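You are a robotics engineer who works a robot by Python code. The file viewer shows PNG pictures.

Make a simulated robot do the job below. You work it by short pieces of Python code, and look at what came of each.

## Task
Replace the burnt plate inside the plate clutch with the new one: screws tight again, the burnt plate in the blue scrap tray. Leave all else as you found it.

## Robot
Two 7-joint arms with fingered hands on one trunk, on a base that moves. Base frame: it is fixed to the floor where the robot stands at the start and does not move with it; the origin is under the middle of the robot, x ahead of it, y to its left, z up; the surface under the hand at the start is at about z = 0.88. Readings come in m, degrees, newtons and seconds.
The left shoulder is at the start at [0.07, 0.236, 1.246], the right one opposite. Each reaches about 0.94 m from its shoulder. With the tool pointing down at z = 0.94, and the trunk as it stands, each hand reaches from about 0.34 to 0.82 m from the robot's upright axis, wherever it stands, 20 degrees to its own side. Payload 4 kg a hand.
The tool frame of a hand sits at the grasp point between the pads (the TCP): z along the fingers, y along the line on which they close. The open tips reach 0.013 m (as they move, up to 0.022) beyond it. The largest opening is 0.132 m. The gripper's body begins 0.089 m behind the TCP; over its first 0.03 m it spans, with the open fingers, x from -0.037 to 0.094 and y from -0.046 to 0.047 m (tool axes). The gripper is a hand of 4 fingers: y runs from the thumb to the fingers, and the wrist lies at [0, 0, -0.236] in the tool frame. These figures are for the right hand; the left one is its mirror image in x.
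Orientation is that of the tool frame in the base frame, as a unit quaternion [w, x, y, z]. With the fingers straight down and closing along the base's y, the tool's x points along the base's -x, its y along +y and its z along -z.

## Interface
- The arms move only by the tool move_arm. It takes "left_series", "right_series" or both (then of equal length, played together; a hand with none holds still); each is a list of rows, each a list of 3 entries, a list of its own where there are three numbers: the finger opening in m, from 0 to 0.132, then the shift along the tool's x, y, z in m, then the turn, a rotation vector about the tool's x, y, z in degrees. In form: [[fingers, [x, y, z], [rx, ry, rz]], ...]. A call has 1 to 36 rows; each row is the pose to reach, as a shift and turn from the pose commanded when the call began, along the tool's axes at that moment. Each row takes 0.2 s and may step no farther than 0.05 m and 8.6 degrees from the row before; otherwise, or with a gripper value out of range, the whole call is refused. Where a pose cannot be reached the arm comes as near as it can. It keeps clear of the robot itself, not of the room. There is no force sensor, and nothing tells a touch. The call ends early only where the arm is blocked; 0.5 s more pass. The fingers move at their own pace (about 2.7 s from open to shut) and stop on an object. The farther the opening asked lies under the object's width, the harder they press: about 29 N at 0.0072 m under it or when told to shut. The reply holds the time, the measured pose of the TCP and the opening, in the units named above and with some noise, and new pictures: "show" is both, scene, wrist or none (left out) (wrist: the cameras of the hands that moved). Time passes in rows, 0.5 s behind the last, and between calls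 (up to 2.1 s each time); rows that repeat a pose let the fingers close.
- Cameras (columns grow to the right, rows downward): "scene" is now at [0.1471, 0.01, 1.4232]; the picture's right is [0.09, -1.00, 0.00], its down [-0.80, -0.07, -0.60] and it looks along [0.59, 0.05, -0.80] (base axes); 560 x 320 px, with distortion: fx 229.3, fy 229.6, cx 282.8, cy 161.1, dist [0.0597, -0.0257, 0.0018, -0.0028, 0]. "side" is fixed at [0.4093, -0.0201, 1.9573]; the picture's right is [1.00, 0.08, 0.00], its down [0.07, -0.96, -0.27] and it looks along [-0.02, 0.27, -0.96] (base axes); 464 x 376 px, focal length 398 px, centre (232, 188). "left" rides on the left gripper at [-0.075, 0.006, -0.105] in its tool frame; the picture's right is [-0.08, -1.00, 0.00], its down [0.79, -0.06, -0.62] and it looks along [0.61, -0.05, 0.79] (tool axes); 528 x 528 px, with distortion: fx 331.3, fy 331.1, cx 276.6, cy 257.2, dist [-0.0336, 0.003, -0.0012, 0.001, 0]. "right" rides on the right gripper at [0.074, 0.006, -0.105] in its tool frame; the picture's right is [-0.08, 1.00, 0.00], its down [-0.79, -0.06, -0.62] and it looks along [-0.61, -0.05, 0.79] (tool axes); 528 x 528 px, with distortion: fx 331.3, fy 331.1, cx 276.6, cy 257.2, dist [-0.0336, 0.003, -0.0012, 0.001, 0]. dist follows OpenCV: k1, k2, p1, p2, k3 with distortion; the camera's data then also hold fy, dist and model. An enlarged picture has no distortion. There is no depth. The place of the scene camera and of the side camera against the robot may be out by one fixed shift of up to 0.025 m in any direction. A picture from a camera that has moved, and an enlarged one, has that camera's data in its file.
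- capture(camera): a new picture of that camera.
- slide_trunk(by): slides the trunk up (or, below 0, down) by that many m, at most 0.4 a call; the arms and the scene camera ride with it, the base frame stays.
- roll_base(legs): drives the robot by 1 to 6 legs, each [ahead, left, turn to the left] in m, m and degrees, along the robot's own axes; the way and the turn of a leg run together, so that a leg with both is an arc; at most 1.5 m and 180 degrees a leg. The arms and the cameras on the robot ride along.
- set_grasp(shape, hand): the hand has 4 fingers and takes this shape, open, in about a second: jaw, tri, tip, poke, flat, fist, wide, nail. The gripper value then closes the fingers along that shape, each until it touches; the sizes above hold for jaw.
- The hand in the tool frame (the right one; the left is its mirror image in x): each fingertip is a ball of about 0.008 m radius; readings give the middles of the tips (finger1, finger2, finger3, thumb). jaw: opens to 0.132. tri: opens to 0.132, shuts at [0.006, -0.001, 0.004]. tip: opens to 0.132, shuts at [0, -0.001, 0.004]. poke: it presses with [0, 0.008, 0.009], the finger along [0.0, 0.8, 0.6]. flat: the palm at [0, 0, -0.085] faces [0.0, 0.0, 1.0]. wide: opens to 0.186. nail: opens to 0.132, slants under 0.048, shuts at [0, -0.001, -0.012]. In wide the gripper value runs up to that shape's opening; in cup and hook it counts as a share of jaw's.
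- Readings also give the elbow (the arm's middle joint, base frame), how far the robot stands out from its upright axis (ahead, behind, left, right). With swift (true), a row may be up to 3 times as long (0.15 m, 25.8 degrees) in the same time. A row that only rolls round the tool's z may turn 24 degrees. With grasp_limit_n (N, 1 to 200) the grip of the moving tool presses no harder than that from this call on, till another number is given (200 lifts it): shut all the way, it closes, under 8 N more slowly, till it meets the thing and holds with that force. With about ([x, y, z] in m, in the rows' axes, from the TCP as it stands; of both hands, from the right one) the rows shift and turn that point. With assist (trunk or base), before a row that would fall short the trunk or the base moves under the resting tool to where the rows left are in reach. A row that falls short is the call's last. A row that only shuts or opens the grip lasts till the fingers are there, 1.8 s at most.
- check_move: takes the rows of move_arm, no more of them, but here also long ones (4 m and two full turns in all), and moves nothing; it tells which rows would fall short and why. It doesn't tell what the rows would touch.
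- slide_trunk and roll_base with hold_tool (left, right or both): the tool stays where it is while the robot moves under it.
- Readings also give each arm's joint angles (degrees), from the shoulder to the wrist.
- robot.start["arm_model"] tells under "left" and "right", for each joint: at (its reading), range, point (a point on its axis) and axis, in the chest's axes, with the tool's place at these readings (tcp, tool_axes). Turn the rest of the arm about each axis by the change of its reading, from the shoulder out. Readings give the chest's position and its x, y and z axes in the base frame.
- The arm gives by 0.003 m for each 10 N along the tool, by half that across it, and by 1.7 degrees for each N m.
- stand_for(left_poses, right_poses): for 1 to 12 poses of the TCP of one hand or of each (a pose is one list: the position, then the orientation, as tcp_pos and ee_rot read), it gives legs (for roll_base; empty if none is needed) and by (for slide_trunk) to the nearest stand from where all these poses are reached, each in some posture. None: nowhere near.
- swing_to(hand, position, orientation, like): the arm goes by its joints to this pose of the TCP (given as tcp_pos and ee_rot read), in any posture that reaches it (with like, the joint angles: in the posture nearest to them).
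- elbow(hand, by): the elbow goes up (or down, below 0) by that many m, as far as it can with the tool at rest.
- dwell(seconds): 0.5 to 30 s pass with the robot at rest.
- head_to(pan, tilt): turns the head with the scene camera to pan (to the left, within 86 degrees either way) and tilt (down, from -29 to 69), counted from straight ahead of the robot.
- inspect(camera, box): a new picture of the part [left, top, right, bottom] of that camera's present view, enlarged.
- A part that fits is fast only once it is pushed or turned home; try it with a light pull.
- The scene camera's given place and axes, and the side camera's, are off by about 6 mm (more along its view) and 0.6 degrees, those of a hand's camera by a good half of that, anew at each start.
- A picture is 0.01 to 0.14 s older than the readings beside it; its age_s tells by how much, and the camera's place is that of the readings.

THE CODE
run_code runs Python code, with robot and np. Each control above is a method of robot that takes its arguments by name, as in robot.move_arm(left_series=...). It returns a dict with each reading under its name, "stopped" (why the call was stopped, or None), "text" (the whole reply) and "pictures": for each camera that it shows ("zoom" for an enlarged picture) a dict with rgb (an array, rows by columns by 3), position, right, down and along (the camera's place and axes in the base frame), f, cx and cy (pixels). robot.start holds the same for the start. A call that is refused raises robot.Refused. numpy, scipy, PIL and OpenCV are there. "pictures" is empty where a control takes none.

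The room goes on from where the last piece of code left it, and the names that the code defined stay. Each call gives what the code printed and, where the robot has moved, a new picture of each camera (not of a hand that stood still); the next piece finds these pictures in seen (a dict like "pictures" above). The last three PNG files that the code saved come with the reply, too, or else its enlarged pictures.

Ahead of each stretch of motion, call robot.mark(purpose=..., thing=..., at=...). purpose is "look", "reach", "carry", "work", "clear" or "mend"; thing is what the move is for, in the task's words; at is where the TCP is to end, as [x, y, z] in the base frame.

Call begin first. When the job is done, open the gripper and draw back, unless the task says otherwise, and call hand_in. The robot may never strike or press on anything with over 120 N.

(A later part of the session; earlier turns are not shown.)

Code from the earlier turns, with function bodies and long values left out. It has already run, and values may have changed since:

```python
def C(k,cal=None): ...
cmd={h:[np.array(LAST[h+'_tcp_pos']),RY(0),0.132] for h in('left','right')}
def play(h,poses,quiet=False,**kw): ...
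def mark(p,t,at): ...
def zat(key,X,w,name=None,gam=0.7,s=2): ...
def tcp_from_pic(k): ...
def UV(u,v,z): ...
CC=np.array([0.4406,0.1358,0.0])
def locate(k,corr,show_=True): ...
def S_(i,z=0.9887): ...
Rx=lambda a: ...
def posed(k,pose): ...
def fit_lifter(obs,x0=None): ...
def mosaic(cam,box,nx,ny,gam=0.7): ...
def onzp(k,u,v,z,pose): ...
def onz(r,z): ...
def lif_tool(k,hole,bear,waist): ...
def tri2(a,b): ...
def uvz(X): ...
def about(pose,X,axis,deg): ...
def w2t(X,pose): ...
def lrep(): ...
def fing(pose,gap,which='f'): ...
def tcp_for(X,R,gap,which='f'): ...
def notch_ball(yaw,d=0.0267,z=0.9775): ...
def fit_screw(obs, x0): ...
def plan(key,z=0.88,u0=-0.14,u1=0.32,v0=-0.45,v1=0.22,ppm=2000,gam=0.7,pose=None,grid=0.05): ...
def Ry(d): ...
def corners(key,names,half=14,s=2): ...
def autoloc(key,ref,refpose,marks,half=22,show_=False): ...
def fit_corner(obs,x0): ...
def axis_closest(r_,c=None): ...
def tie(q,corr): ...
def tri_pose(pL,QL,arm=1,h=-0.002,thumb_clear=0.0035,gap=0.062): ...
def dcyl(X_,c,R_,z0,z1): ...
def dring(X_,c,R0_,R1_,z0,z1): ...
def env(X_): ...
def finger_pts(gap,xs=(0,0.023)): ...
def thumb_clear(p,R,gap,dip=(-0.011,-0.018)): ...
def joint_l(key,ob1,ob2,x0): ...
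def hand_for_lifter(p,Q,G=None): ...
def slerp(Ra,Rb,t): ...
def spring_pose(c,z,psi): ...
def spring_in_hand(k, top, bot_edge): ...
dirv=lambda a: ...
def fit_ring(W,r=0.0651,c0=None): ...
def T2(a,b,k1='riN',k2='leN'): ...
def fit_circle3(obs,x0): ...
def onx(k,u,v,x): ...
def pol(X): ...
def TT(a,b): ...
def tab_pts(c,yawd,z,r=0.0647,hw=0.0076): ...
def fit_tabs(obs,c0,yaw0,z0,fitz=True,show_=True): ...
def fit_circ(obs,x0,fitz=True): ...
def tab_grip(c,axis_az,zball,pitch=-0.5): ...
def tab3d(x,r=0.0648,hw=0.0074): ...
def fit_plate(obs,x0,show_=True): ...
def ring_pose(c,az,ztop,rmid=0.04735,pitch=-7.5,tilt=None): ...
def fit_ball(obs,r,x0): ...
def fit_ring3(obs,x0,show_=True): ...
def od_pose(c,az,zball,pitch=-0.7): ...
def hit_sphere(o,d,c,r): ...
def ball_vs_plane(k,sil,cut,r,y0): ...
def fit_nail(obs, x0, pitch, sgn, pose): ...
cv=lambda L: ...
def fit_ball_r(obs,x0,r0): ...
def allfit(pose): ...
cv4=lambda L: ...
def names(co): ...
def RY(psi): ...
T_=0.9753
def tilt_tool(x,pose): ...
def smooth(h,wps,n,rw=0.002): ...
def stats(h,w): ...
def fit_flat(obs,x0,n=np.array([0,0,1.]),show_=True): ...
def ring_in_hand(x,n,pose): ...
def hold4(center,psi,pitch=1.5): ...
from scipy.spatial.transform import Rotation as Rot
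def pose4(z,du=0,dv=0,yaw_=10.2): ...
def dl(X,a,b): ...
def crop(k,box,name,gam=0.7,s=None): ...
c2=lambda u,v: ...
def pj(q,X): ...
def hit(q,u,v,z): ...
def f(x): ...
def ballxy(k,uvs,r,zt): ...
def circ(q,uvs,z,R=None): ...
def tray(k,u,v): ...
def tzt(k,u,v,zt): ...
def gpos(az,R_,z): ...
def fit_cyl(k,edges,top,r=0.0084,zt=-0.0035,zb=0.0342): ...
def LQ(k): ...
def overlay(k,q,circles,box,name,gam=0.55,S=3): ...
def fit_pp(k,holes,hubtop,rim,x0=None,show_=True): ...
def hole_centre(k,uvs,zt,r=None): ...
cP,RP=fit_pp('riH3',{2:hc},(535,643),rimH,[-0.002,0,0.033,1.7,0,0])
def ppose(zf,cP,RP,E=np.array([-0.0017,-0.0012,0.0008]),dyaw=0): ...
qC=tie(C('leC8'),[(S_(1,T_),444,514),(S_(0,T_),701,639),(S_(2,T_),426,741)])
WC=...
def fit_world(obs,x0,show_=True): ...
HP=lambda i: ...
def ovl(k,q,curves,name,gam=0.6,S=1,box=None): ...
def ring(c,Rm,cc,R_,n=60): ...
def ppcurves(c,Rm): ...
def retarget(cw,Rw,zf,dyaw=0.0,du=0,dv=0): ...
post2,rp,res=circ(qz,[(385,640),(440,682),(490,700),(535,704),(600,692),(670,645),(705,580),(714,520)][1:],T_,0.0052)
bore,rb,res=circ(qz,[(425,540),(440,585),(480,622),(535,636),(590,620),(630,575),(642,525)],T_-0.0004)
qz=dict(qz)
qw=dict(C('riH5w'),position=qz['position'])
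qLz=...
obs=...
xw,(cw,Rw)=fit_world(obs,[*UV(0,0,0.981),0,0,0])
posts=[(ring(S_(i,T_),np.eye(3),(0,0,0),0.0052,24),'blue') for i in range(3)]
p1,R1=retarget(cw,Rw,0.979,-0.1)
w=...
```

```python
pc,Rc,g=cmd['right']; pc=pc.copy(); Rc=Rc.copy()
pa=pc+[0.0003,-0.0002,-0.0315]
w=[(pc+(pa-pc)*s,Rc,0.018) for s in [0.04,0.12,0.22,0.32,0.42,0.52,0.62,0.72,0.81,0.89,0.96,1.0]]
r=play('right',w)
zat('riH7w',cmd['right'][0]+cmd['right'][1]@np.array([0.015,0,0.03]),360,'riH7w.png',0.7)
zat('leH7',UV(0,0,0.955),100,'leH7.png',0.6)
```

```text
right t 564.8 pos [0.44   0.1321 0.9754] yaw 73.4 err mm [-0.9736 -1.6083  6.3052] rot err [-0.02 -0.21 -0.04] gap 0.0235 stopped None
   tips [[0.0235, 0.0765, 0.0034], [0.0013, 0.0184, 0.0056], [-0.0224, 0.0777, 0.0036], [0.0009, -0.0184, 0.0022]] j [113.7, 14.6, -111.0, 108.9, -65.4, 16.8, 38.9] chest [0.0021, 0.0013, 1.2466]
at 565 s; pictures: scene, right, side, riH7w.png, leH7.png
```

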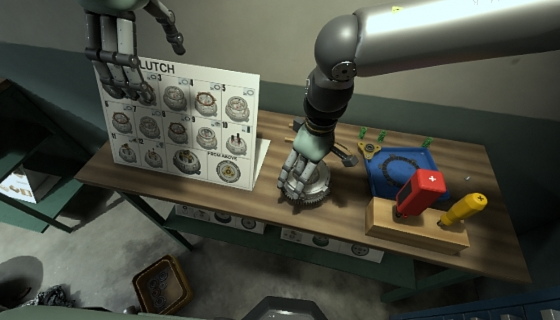

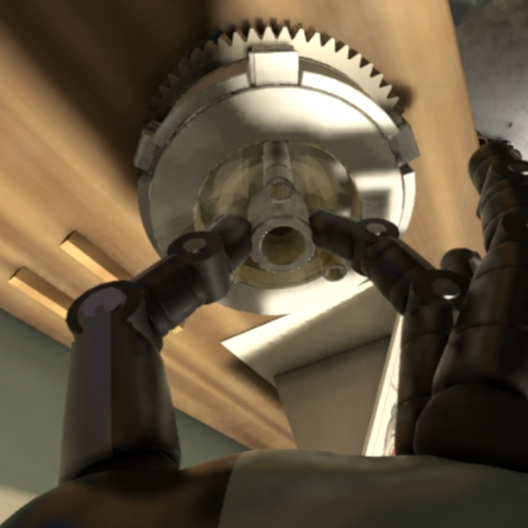

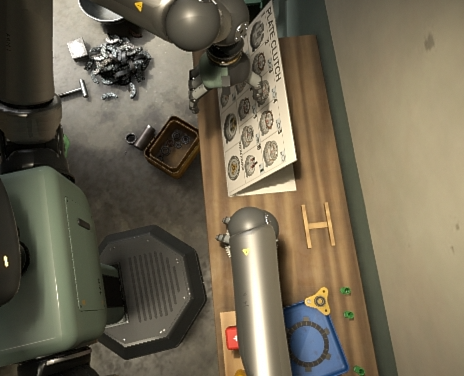

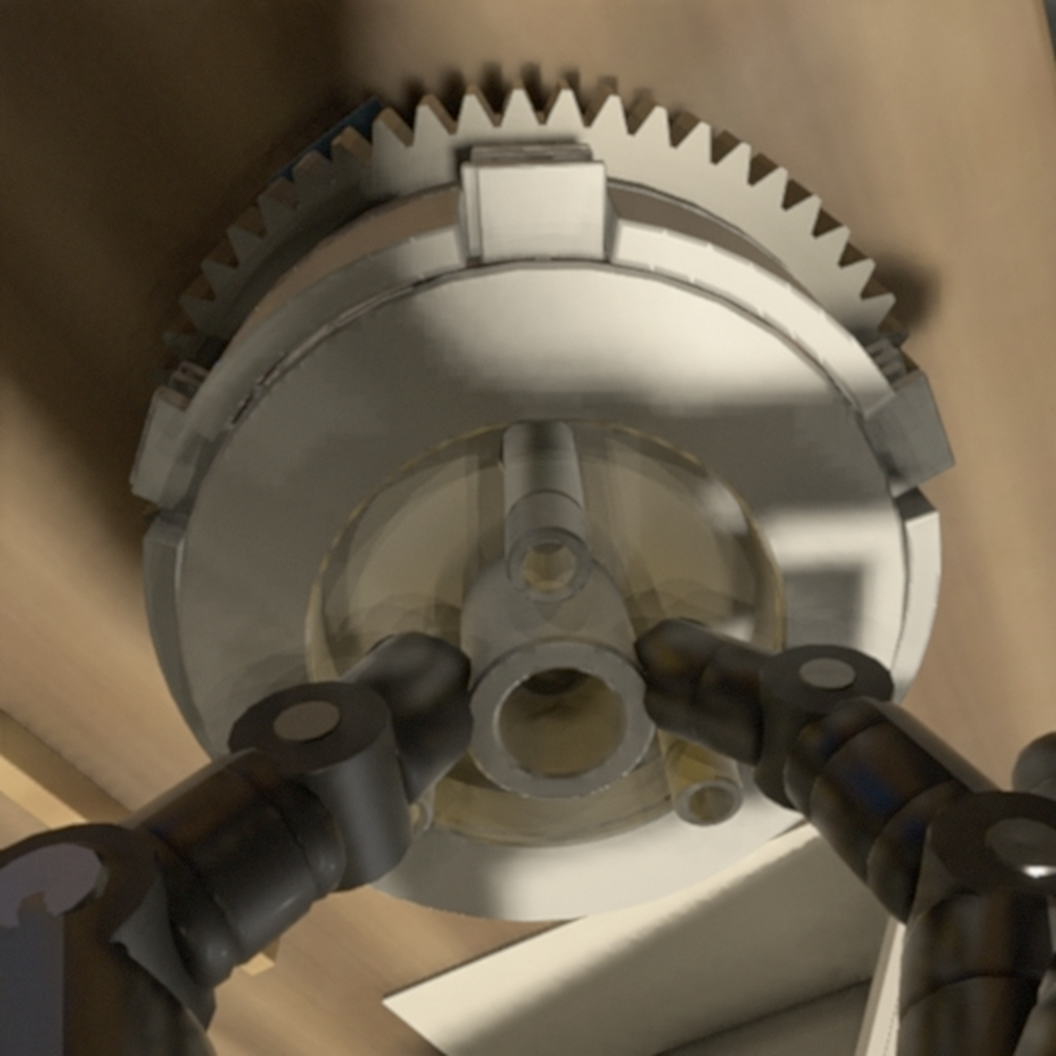

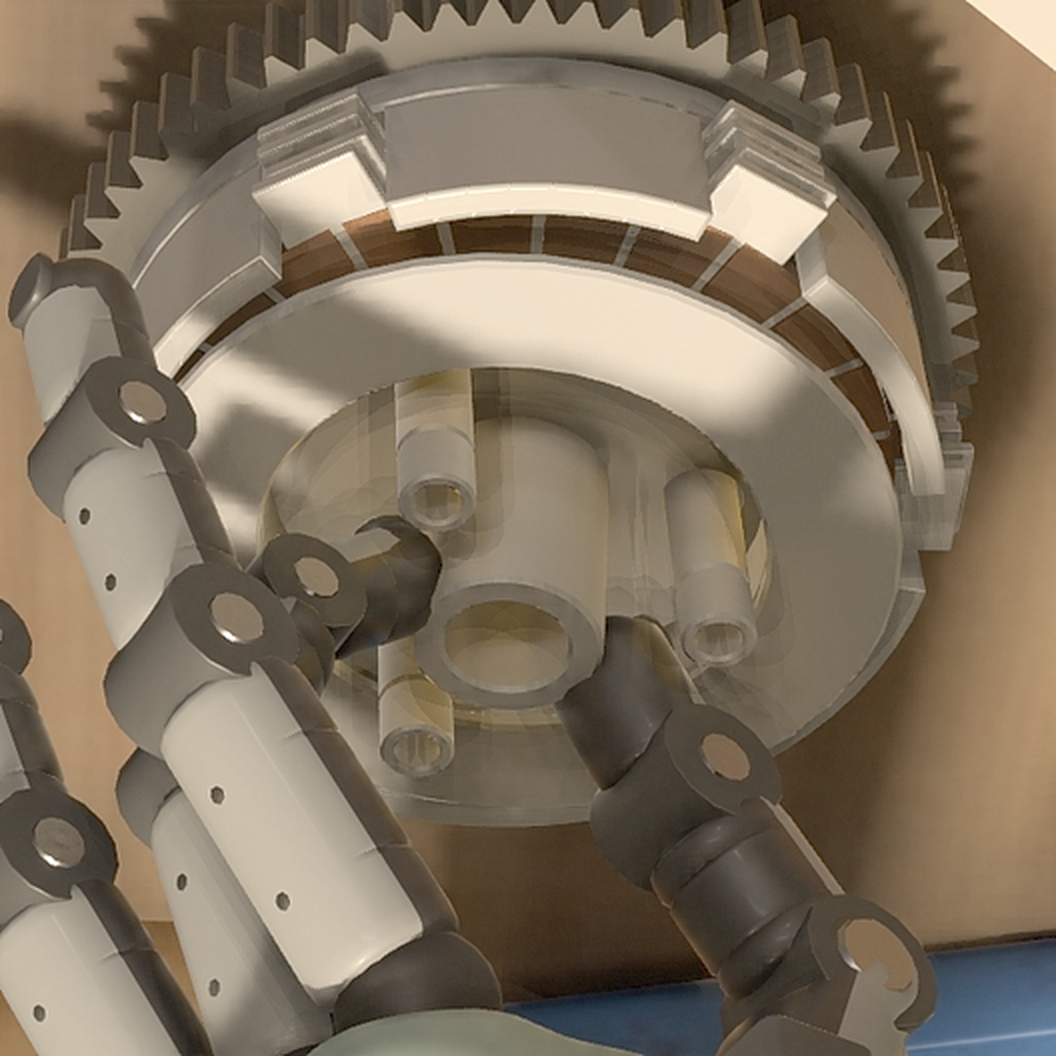

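```python
qL=tie(C('leH7'),[(S_(1,T_),436,503),(S_(0,T_),716,638),(S_(2,T_),416,749)])
pose=locate('riH7w',[(S_(2,T_),548,566),(S_(1,T_),709,800)]); qw=posed('riH7w',pose)
obs=[('pt',qL,(0,0,0.0324),(507,645),1),
     ('circ',qL,((0,0,0.01535),0.0545),[(200,375),(300,300),(400,270),(520,262),(650,285),(780,355),(860,440),(900,545),(890,620),(840,700),(790,745),(560,806),(440,803)],1),
     ('circ',qL,((0,0,0.01535),0.036),[(262,520),(300,440),(390,385),(510,366),(630,385),(720,445),(765,530)],1),
     ('circ',qw,((0,0,0.01535),0.0545),[(180,590),(200,470),(270,365),(380,298),(530,266),(660,280),(780,340),(860,430),(905,560),(900,650)],1),
     ('circ',qw,((0,0,0.01535),0.036),[(305,630),(335,530),(420,452),(540,420),(660,445),(745,510),(786,600)],1),
     ('pt',qw,(0,0,0.0324),(560,720),1)]
xw,(cw,Rw)=fit_world(obs,[*UV(0,0,0.942),0,0,0])
print('in tool',w2t(cw,pose)*1000, pose[0]-cmd['right'][0])
ovl('leH7',qL,ppcurves(cw,Rw)[3:],'ov2.png'); ovl('riH7w',qw,ppcurves(cw,Rw)[3:],'ov1.png')
zat('scH7',UV(0,0,0.96),60,'scH7.png',0.6)
```

```text
tie mm [ 1.56 -1.09] [ 0.1 -1.3  0.7  1.  -0.8  0.3]
locate: shift mm [1.2423 0.5028 0.5169] yaw -0.41 res [ 0.2 -0.1 -0.3  0.2]
centre [  0.7  -0.3 943.1] tilt [ 4.14 -4.48] yaw 19.9 res [-1.3 -1.6 -3.7  0.9  0.6  0.6  0.  -4.6 -4.9 -0.6  0.8  1.1  3.4 -5.8  0.4 -0.4  1.1  0.3  1.1  5.7  3.2  0.3 -3.3  3.2  5.7  1.6 -1.6 -1.4 -1.2
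 -0.8  3.3  6.6  1.4  3.2  2.2  0.2 -1.2  1.1  5.6 -2.3  0.5]
in tool [-4.7122 -2.1576 31.7096] [-0.0024 -0.0036  0.0056]
at 565 s; pictures: ov2.png, ov1.png, scH7.png
```

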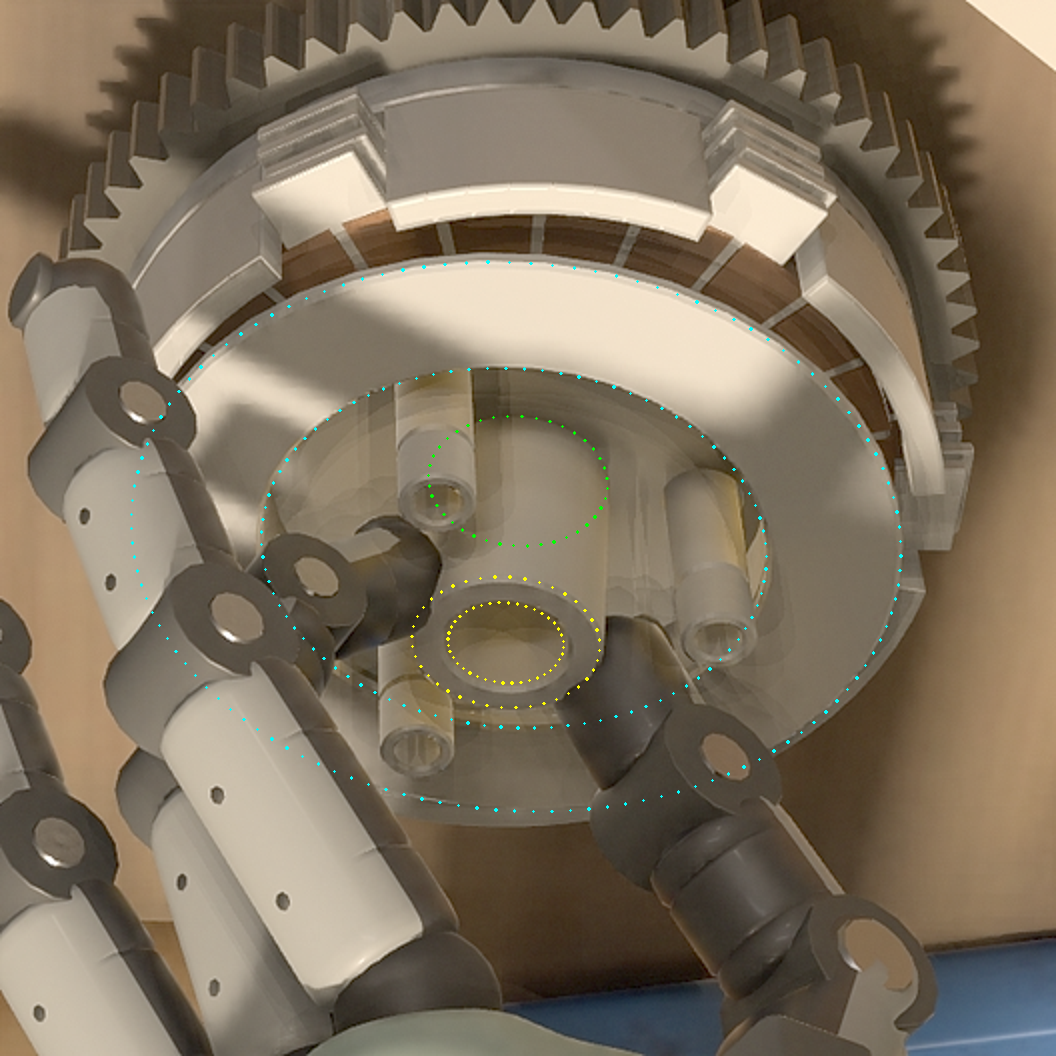

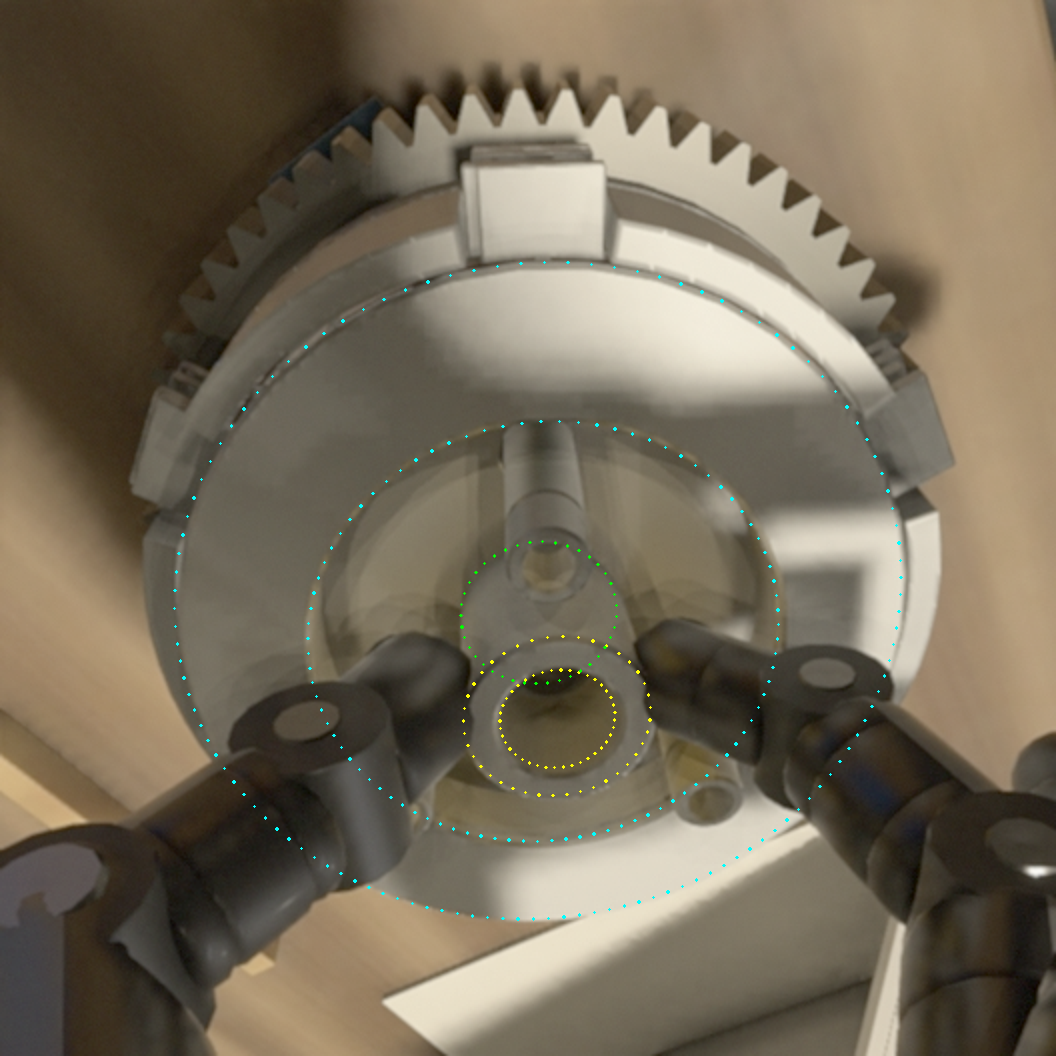

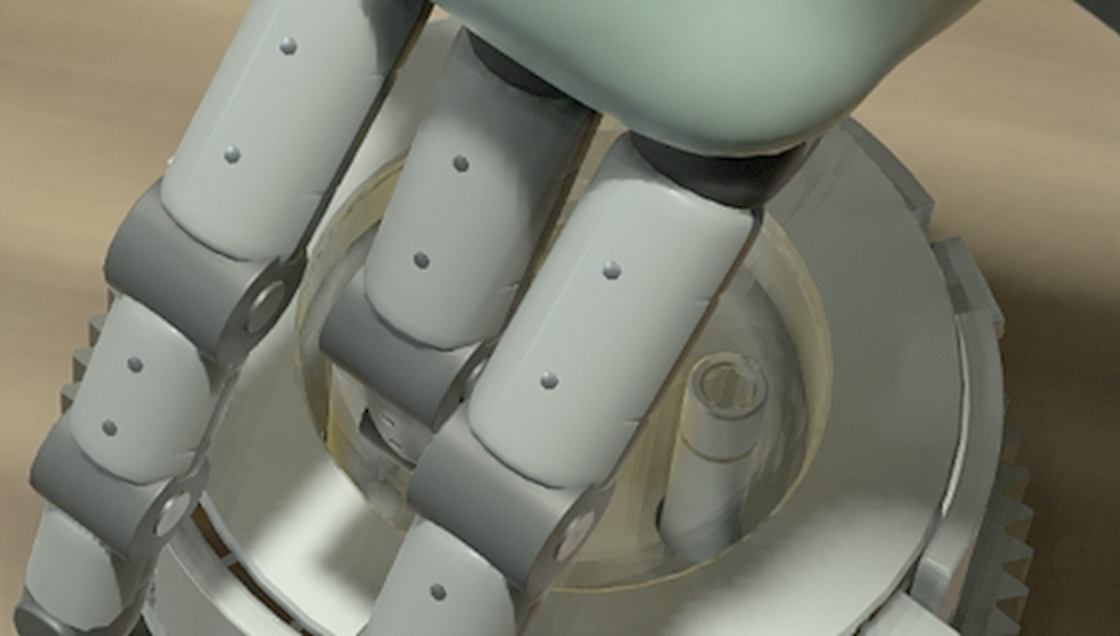

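```python
pc,Rc,g=cmd['right']; pc=pc.copy(); Rc=Rc.copy()
pa=pc+np.array([-0.001,-0.003,0.0048])
mark('clear','pressure plate',pa+[0,0,0.04])
w=[(pc*0.5+pa*0.5,Rc,0.018),(pa,Rc,0.031),(pa,Rc,0.031)]
r=play('right',w)
zat('riH8w',cmd['right'][0]+cmd['right'][1]@np.array([0.015,0,0.03]),360,'riH8w.png',0.7)
zat('leH8',UV(0,0,0.955),100,'leH8.png',0.6)
```

```text
right t 565.9 pos [0.4388 0.1305 0.975 ] yaw 73.4 err mm [-1.1736 -0.2083  1.1052] rot err [ 0.07 -0.14 -0.04] gap 0.0285 stopped None
   tips [[0.0235, 0.0765, 0.0034], [0.0006, 0.0214, 0.0049], [-0.0224, 0.0777, 0.0036], [0.0002, -0.0225, 0.0014]] j [113.8, 14.9, -110.8, 109.5, -65.5, 16.7, 39.2] chest [0.004, 0.001, 1.2474]
at 566 s; pictures: scene, right, side, riH8w.png, leH8.png
```

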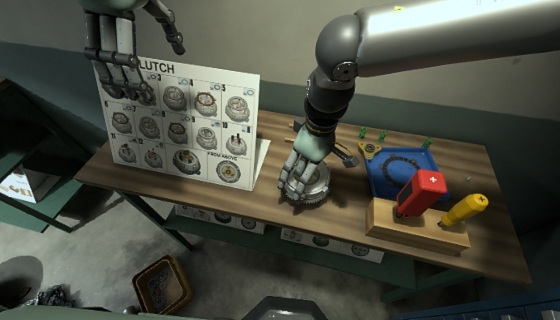

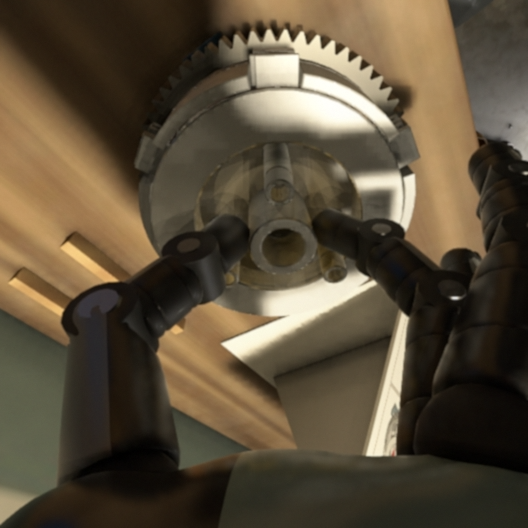

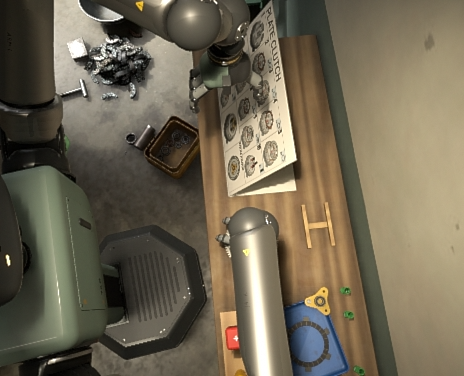

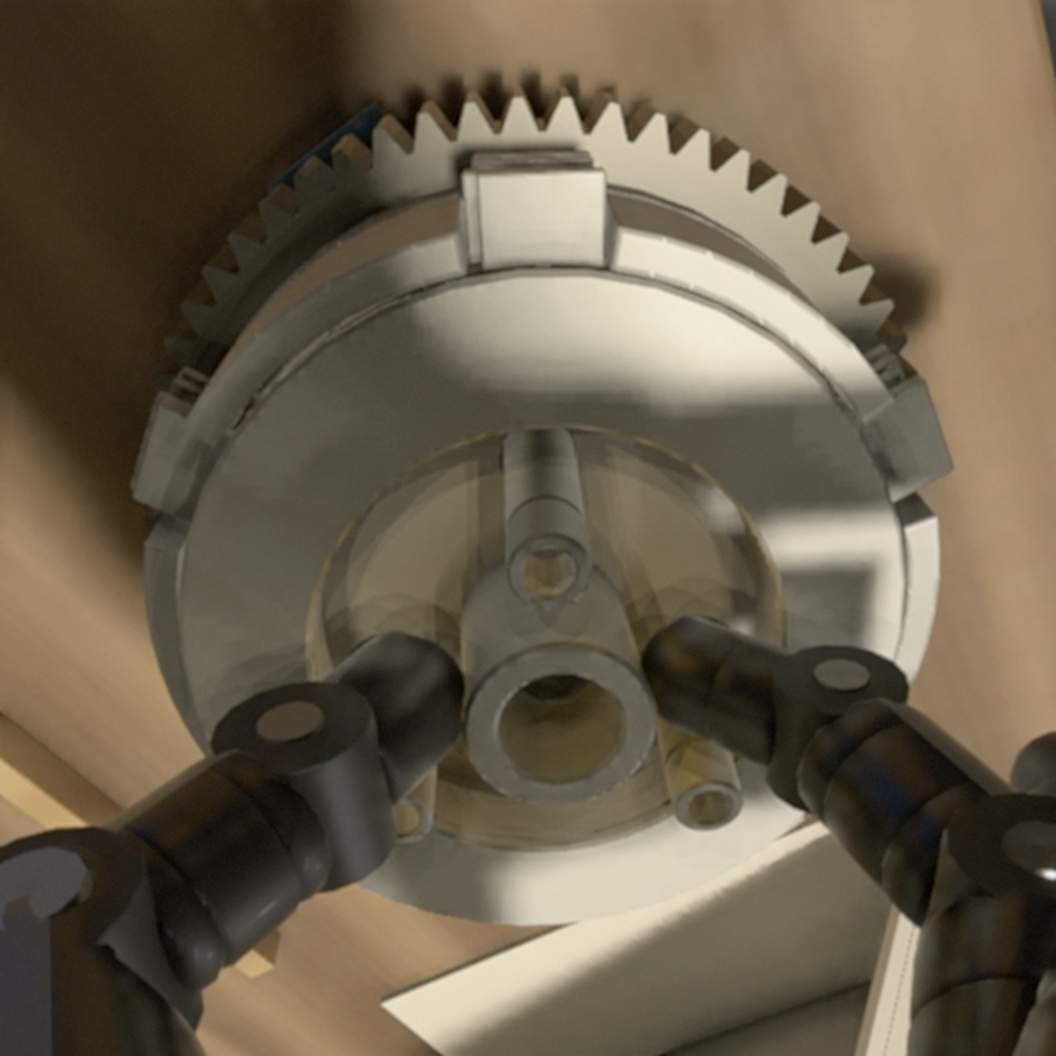

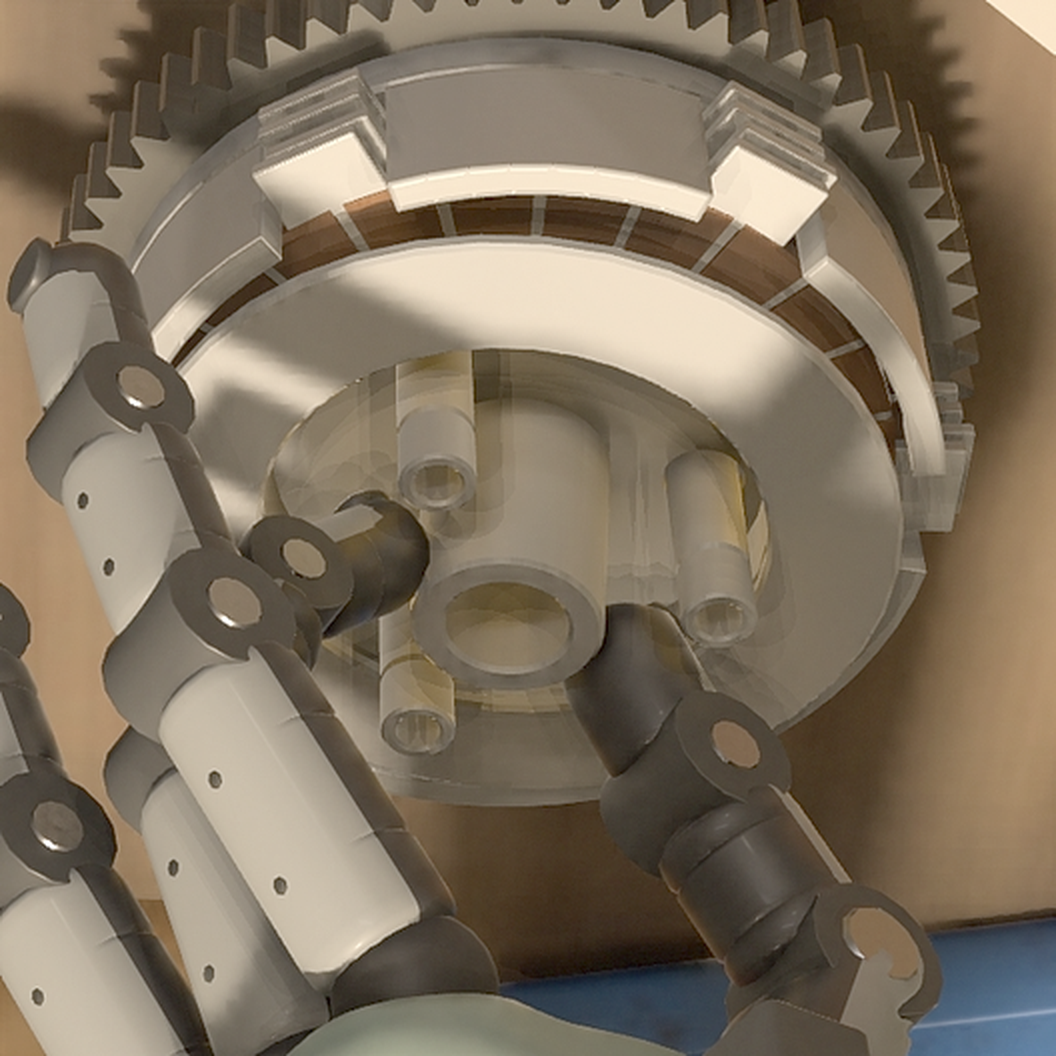

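```python
crop('leC8',(220,270,540,730),'c1.png',0.8,4); crop('leC8',(500,270,820,730),'c2.png',0.8,4); crop('leH3',(280,340,1000,620),'c3.png',0.6,3)
```

```text
c1.png origin2x (220, 270) scale 2.0
c2.png origin2x (500, 270) scale 2.0
c3.png origin2x (280, 340) scale 1.5
at 566 s; pictures: c1.png, c2.png, c3.png
```

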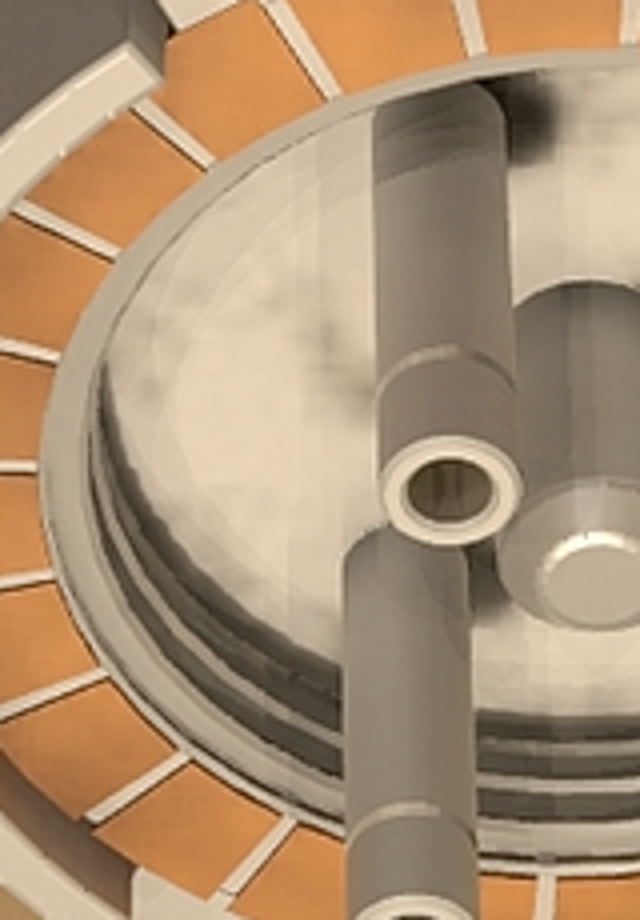

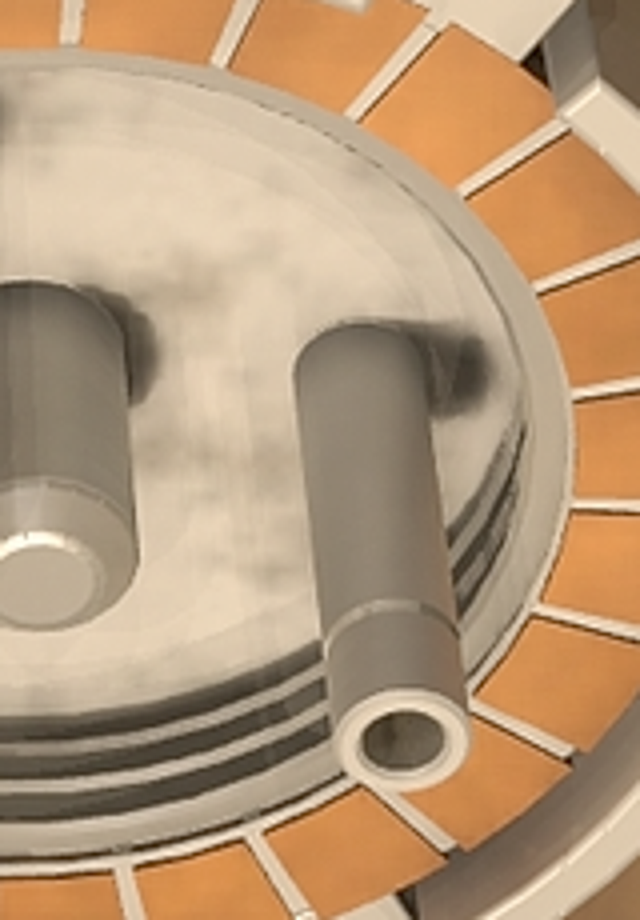

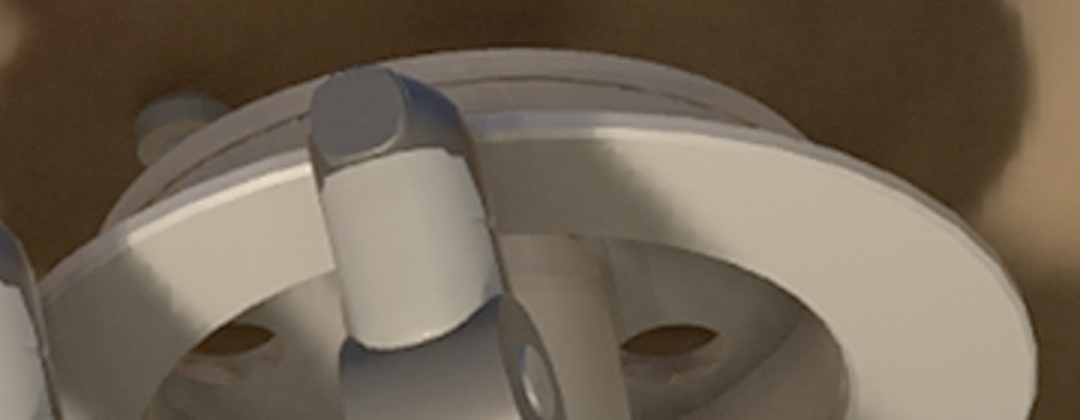

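```python
a1=lambda u,v:(u/2+220,v/2+270); a2=lambda u,v:(u/2+500,v/2+270); a3=lambda u,v:(u/1.5+280,v/1.5+340)
near=[a1(107,337),a1(140,265),a1(200,195),a1(280,137),a1(370,103),a1(470,81),a2(170,83),a2(290,117),a2(400,178),a2(465,245),a2(510,330)]
side=[a1(86,440),a1(88,500),a2(529,420),a2(522,520)]
far=[a1(115,600),a1(170,675),a1(250,745),a1(340,790),a1(560,833),a2(150,822),a2(300,770),a2(470,640)]
for z in [0.9435,0.9445,0.9455]:
    c,R_,res=circ(qC,near+side,z); print(z,'steel3',uvz(c).round(1),round(R_*1000,1),res)
lin=[a1(40,470),a1(60,350),a1(120,255),a1(215,165),a1(340,97),a1(485,58),a2(220,67),a2(355,122),a2(460,197),a2(538,293),a2(573,400),a2(572,505),a2(535,612),a1(107,677),a1(190,757),a1(295,820),a1(548,876),a2(250,845)]
c,R_,res=circ(qC,lin,0.9478); print('lining4',uvz(c).round(1),round(R_*1000,1),res)
# cup outer edge while held at B
qh=LQ('leH3')
pose=tcp_from_pic('riH3'); zc=(pose[0]+pose[1]@cP)[2]
fl=[a3(60,285),a3(130,232),a3(300,160),a3(600,126),a3(780,140),a3(950,215),a3(1025,310)]
cup=[a3(103,230),a3(160,163),a3(230,113),a3(440,52),a3(520,46),a3(640,58),a3(740,95),a3(800,135)]
cf,Rf,res=circ(qh,fl,zc+0.01535,0.0545); print('flange',uvz(cf).round(1),res)
for dz in [-0.003,-0.002]:
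    Xs=np.array([hit(qh,u,v,zc+dz) for u,v in cup]); print(dz,(np.linalg.norm(Xs[:,:2]-cf[:2],axis=1)*1000).round(1)); c,R_,res=circ(qh,cup,zc+dz); print(uvz(c).round(1),R_)
```

```text
0.9435 steel3 [ -0.5  -1.1 943.5] 40.3 [-0.1  0.4  0.7  0.8  0.  -0.6 -0.7 -0.3  0.2  0.2 -0.  -0.5 -0.4 -0.   0.3]
0.9445 steel3 [ -0.6  -0.3 944.5] 40.2 [-0.1  0.4  0.7  0.8  0.  -0.6 -0.7 -0.3  0.2  0.2 -0.  -0.5 -0.4 -0.   0.3]
0.9455 steel3 [ -0.7   0.6 945.5] 40.1 [-0.1  0.4  0.7  0.8  0.  -0.6 -0.7 -0.3  0.2  0.2 -0.  -0.5 -0.4 -0.   0.3]
lining4 [ -0.5   0.5 947.8] 43.4 [-0.   0.3  0.   0.  -0.  -0.2  0.1 -0.1 -0.1  0.1 -0.  -0.1 -0.   0.2 -0.1 -0.2 -0.4  0.6]
flange [ 159.2 -420.1  921.6] [-0.8 -0.3  0.3 -0.2  1.  -0.1 -1.2]
-0.003 [39.  37.7 37.8 37.4 37.6 37.4 36.7 36.9]
[ 158.5 -420.7  903.3] 0.03786956564442576
-0.002 [39.4 38.7 39.1 39.1 39.3 38.9 37.8 37.5]
[ 158.1 -418.9  904.3] 0.03778062991581751
at 566 s; pictures: none, as the robot has not moved
```

```python
s3far=[a1(108,590),a1(165,665),a1(250,738),a1(340,785),a1(560,825),a2(150,815),a2(300,762),a2(470,630)]
s2=[a1(98,470),a1(130,560),a1(200,650),a1(290,720),a1(340,742),a1(560,783),a2(100,778),a2(250,738),a2(330,705),a2(470,590),a2(510,480)]
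s1=[a1(150,545),a1(230,640),a1(340,705),a1(560,748),a2(100,745),a2(250,705),a2(330,668),a2(470,545)]
for nm,pts,zs in [('s3 all',near+side+s3far,[0.9435,0.9445]),('s2',s2,[0.939,0.940]),('s1',s1,[0.934,0.935])]:
    for z in zs:
        c,R_,res=circ(qC,pts,z); c2_,_,_=circ(qC,pts,z,0.0402); print(nm,z,uvz(c).round(1),round(R_*1000,1),'fixedR',uvz(c2_).round(1),res)
tb=fit_plate([(qC,[(277,237),(368,197),(716,213),(802,256),(924,489),(913,561),(718,755),(639,783),(335,773),(272,745),(103,461),(104,533)])],[CC[0],CC[1],0.947,0,0,10])
```

```text
s3 all 0.9435 [ -0.5  -1.  943.5] 40.2 fixedR [ -0.5  -1.  943.5] [-0.1  0.5  0.7  0.7 -0.  -0.6 -0.8 -0.4  0.1  0.1 -0.1 -0.3 -0.3 -0.1  0.4  0.4 -0.1 -0.1 -0.1 -0.5 -0.   0.   0.7]
s3 all 0.9445 [ -0.6  -0.1 944.5] 40.1 fixedR [ -0.5  -0.1 944.5] [-0.1  0.5  0.7  0.7 -0.  -0.6 -0.8 -0.4  0.1  0.1 -0.1 -0.3 -0.3 -0.1  0.4  0.4 -0.1 -0.1 -0.1 -0.5 -0.   0.   0.7]
s2 0.939 [  0.   -0.3 939. ] 40.0 fixedR [  0.   -0.1 939. ] [-0.1 -0.1 -0.   0.4  0.2 -0.3 -0.3 -0.4  0.2  0.8 -0.5]
s2 0.94 [ -0.1   0.5 940. ] 39.9 fixedR [ -0.1   0.9 940. ] [-0.1 -0.1 -0.   0.4  0.2 -0.3 -0.3 -0.4  0.2  0.8 -0.5]
s1 0.934 [  0.5  -0.6 934. ] 40.3 fixedR [  0.5  -0.7 934. ] [-0.3  0.2  0.3 -0.2  0.  -0.2 -0.   0.1]
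s1 0.935 [  0.4   0.3 935. ] 40.2 fixedR [  0.4   0.3 935. ] [-0.3  0.2  0.3 -0.2  0.  -0.2 -0.   0.1]
plate: centre [ -0.5  -0.6 946.5] tilt [ 0.14 -0.04] yaw 10.24 res [  0.6  -0.9  -1.9   1.4   2.5  -1.8  -3.3  -1.1   1.9   2.2  -1.3   0.3   0.8  -0.2   0.    0.1  -0.2   0.2 -11.3  -5.3   1.3   1.7   0.9   0.7]
at 566 s; pictures: none, as the robot has not moved
```

```python
pc,Rc,g=cmd['right']; pc=pc.copy(); Rc=Rc.copy()
pa=pc+Rc@np.array([-0.0006,0.0003,0.0004])
mark('mend','pressure plate',pa)
r=play('right',[(pa,Rc,0.018)]*3,True,grasp_limit_n=15)
Rw0=Rot.from_rotvec(np.radians([xw[3],xw[4],0])).as_matrix()@Rot.from_euler('z',10,degrees=True).as_matrix()
p1,R1=retarget(cw,Rw0,0.9505,0.0,-0.0004,-0.0004)
print(uvz(p1)-uvz(pa),Rot.from_matrix(Rc.T@R1).as_rotvec(degrees=True))
r=play('right',smooth('right',[(pa*0.6+p1*0.4+[0,0,0.001],(Rot.from_matrix(Rc)*Rot.from_rotvec(0.4*Rot.from_matrix(Rc.T@R1).as_rotvec())).as_matrix(),0.018),(p1,R1,0.018)],6))
zat('riH9w',cmd['right'][0]+cmd['right'][1]@np.array([0.015,0,0.03]),360,'riH9w.png',0.7)
zat('leH9',UV(0,0,0.96),100,'leH9.png',0.6)
```

```text
[1.6 1.6 7.7] [-3.1025  5.2457  0.3337]
right t 569.2 pos [0.4402 0.1324 0.9818] yaw 73.2 err mm [-0.9635 -0.8587  0.64  ] rot err [-0.09  0.03  0.11] gap 0.0224 stopped None
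   tips [[0.0231, 0.0803, 0.0027], [0.0001, 0.0169, 0.0047], [-0.0223, 0.0788, 0.0033], [-0.0001, -0.0206, 0.0029]] j [113.9, 11.7, -111.2, 102.5, -68.4, 25.1, 35.1] chest [0.0039, 0.0012, 1.2475]
at 569 s; pictures: scene, right, side, riH9w.png, leH9.png
```

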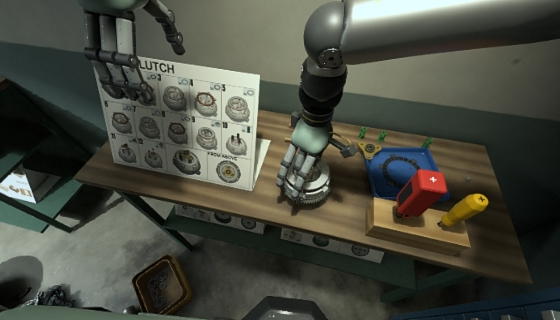

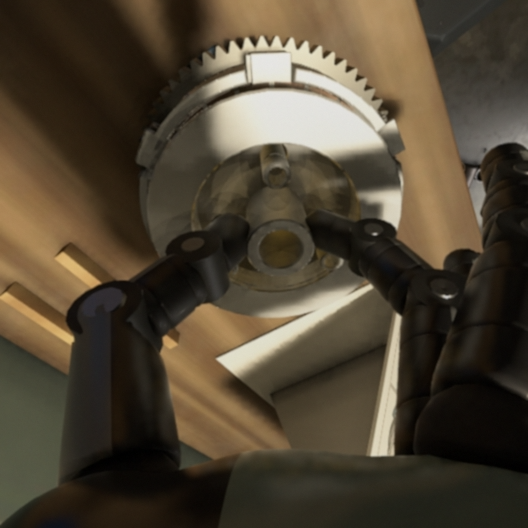

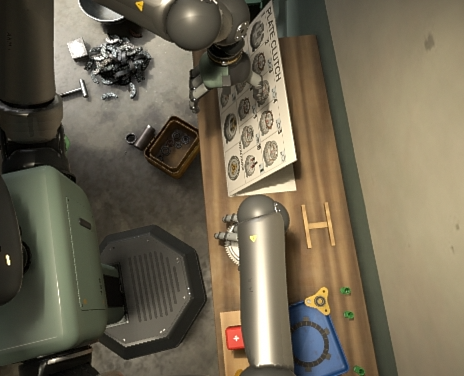

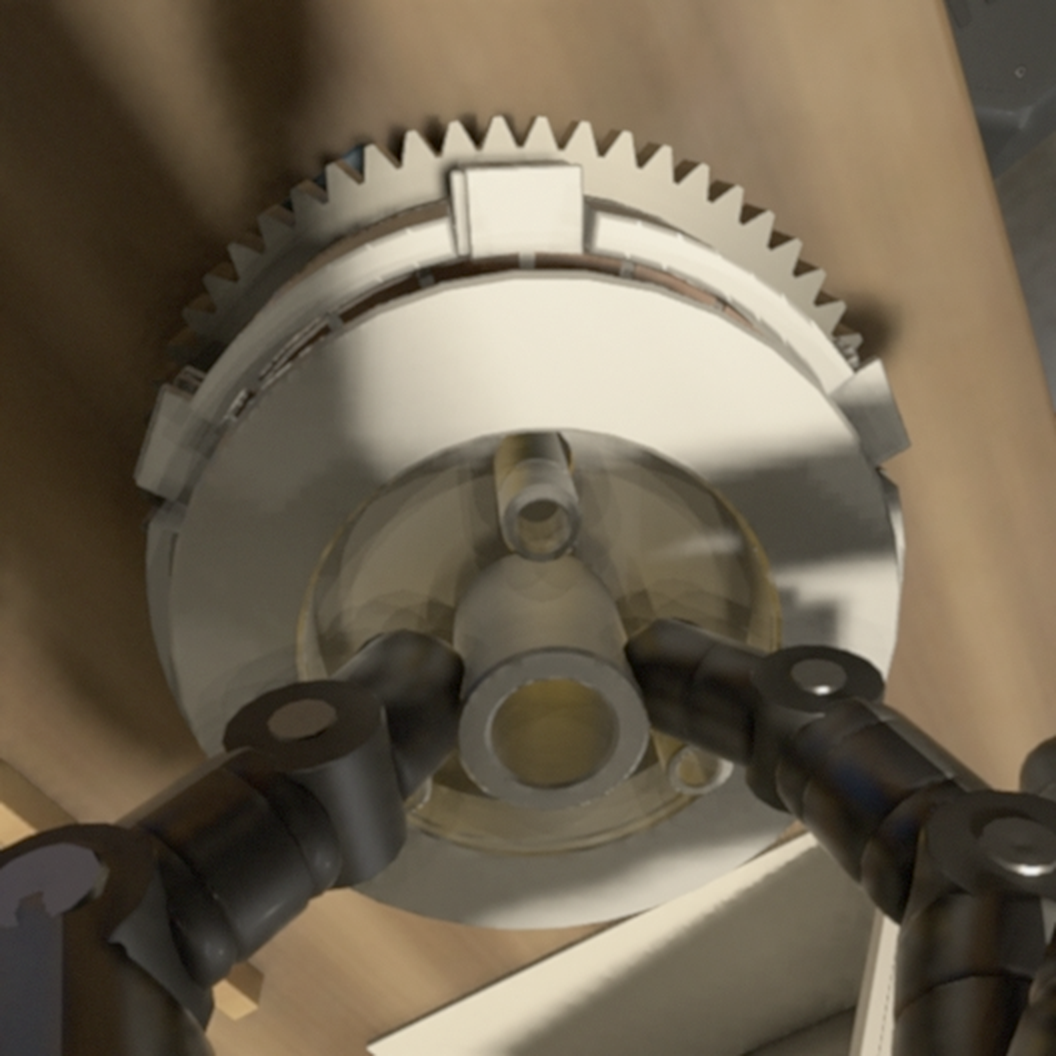

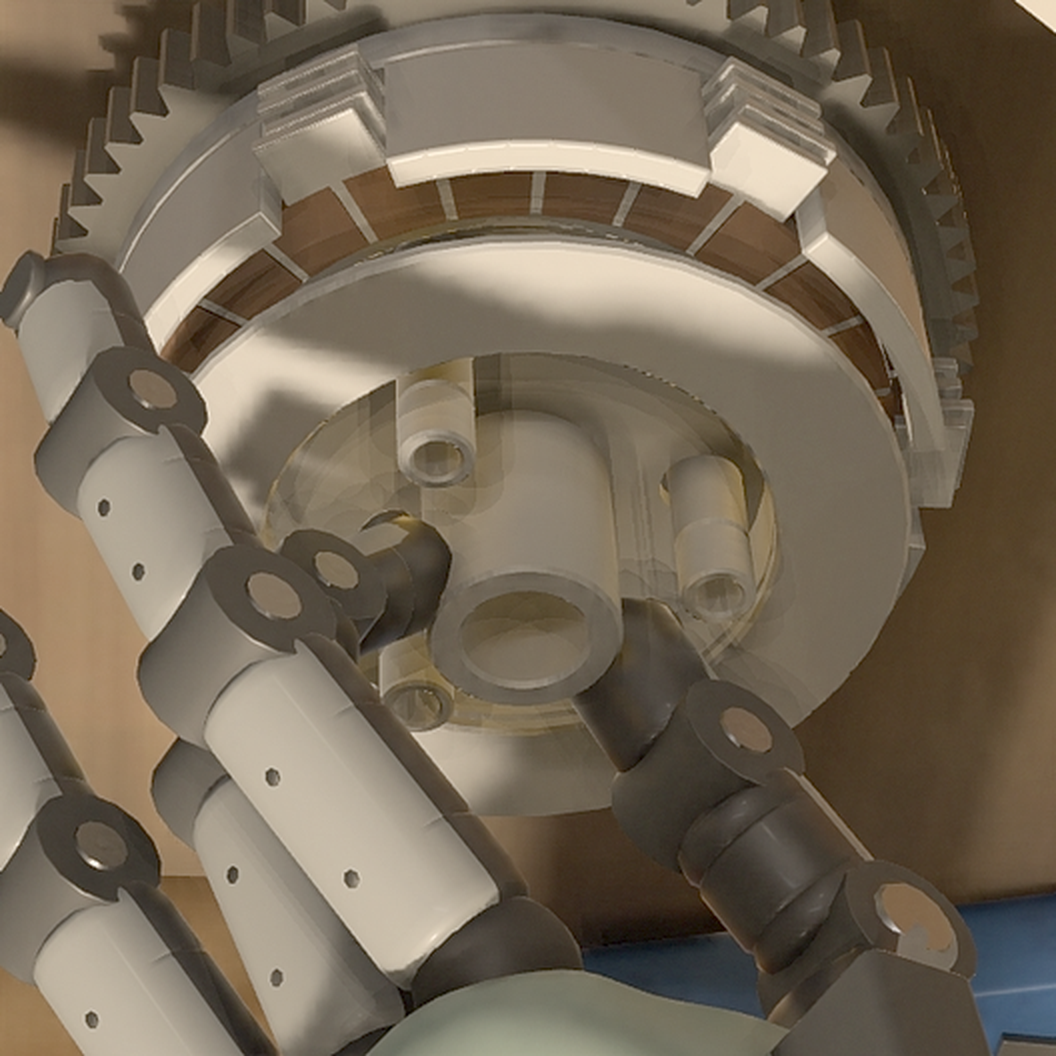

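```python
qL=tie(C('leH9'),[(S_(1,T_),436,459),(S_(0,T_),716,593),(S_(2,T_),416,704)])
pose=locate('riH9w',[(S_(2,T_),541,523),(S_(1,T_),700,768)]); qw=posed('riH9w',pose)
obs=[('pt',qL,(0,0,0.0324),(527,636),1),
     ('circ',qL,((0,0,0.01535),0.0545),[(200,372),(300,290),(420,250),(530,242),(660,264),(780,325),(865,420),(910,545),(890,615),(830,700),(600,808),(520,815)],1),
     ('circ',qL,((0,0,0.01535),0.036),[(265,515),(300,435),(390,375),(510,352),(630,372),(730,440),(777,530)],1),
     ('circ',qw,((0,0,0.01535),0.0545),[(170,600),(190,480),(260,375),(380,305),(530,278),(660,290),(780,355),(860,450),(900,570),(560,930),(430,915),(700,895)],1),
     ('circ',qw,((0,0,0.01535),0.036),[(296,640),(325,535),(410,460),(530,428),(650,452),(740,520),(782,610)],1),
     ('pt',qw,(0,0,0.0324),(554,733),1)]
xw,(cw,Rw)=fit_world(obs,[*UV(0,0,0.95),0,0,0])
Rw=Rot.from_rotvec(np.radians([xw[3],xw[4],0])).as_matrix()@Rot.from_euler('z',10,degrees=True).as_matrix()
print('in tool',w2t(cw,pose)*1000, pose[0]-cmd['right'][0])
ovl('leH9',qL,ppcurves(cw,Rw),'ov2.png',0.6,2,(240,300,820,760)); ovl('riH9w',qw,ppcurves(cw,Rw),'ov1.png',0.6,2,(260,380,820,880))
zat('riH9z',S_(2,0.955),70,'riH9z.png',0.6)
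```

```text
tie mm [1.43 1.86] [-0.2 -2.4  1.2  1.4 -1.   1.1]
locate: shift mm [ 0.6005  0.8007 -1.2787] yaw -0.33 res [ 0.2 -0.  -0.2  0.1]
centre [ -0.1  -0.1 951.7] tilt [ 0.93 -0.56] yaw 7.83 res [ -5.8  -0.7  -2.3   3.2   2.5   0.2  -3.6  -8.7 -11.8   0.   -0.4   0.7  -0.2  -0.6  -1.3   3.8   2.6  -0.2  -2.9  -5.6   0.2  -5.7   1.    3.2
  -1.9  -6.2  -3.8  -4.7  -4.1  -0.1  -5.5 -14.4   2.1   0.3   4.6   2.2  -0.7  -2.8  -0.9   3.9  -1.1  -0.7]
in tool [-4.8697 -2.9019 28.3223] [-0.0019 -0.0009 -0.0008]
at 569 s; pictures: ov2.png, ov1.png, riH9z.png
```

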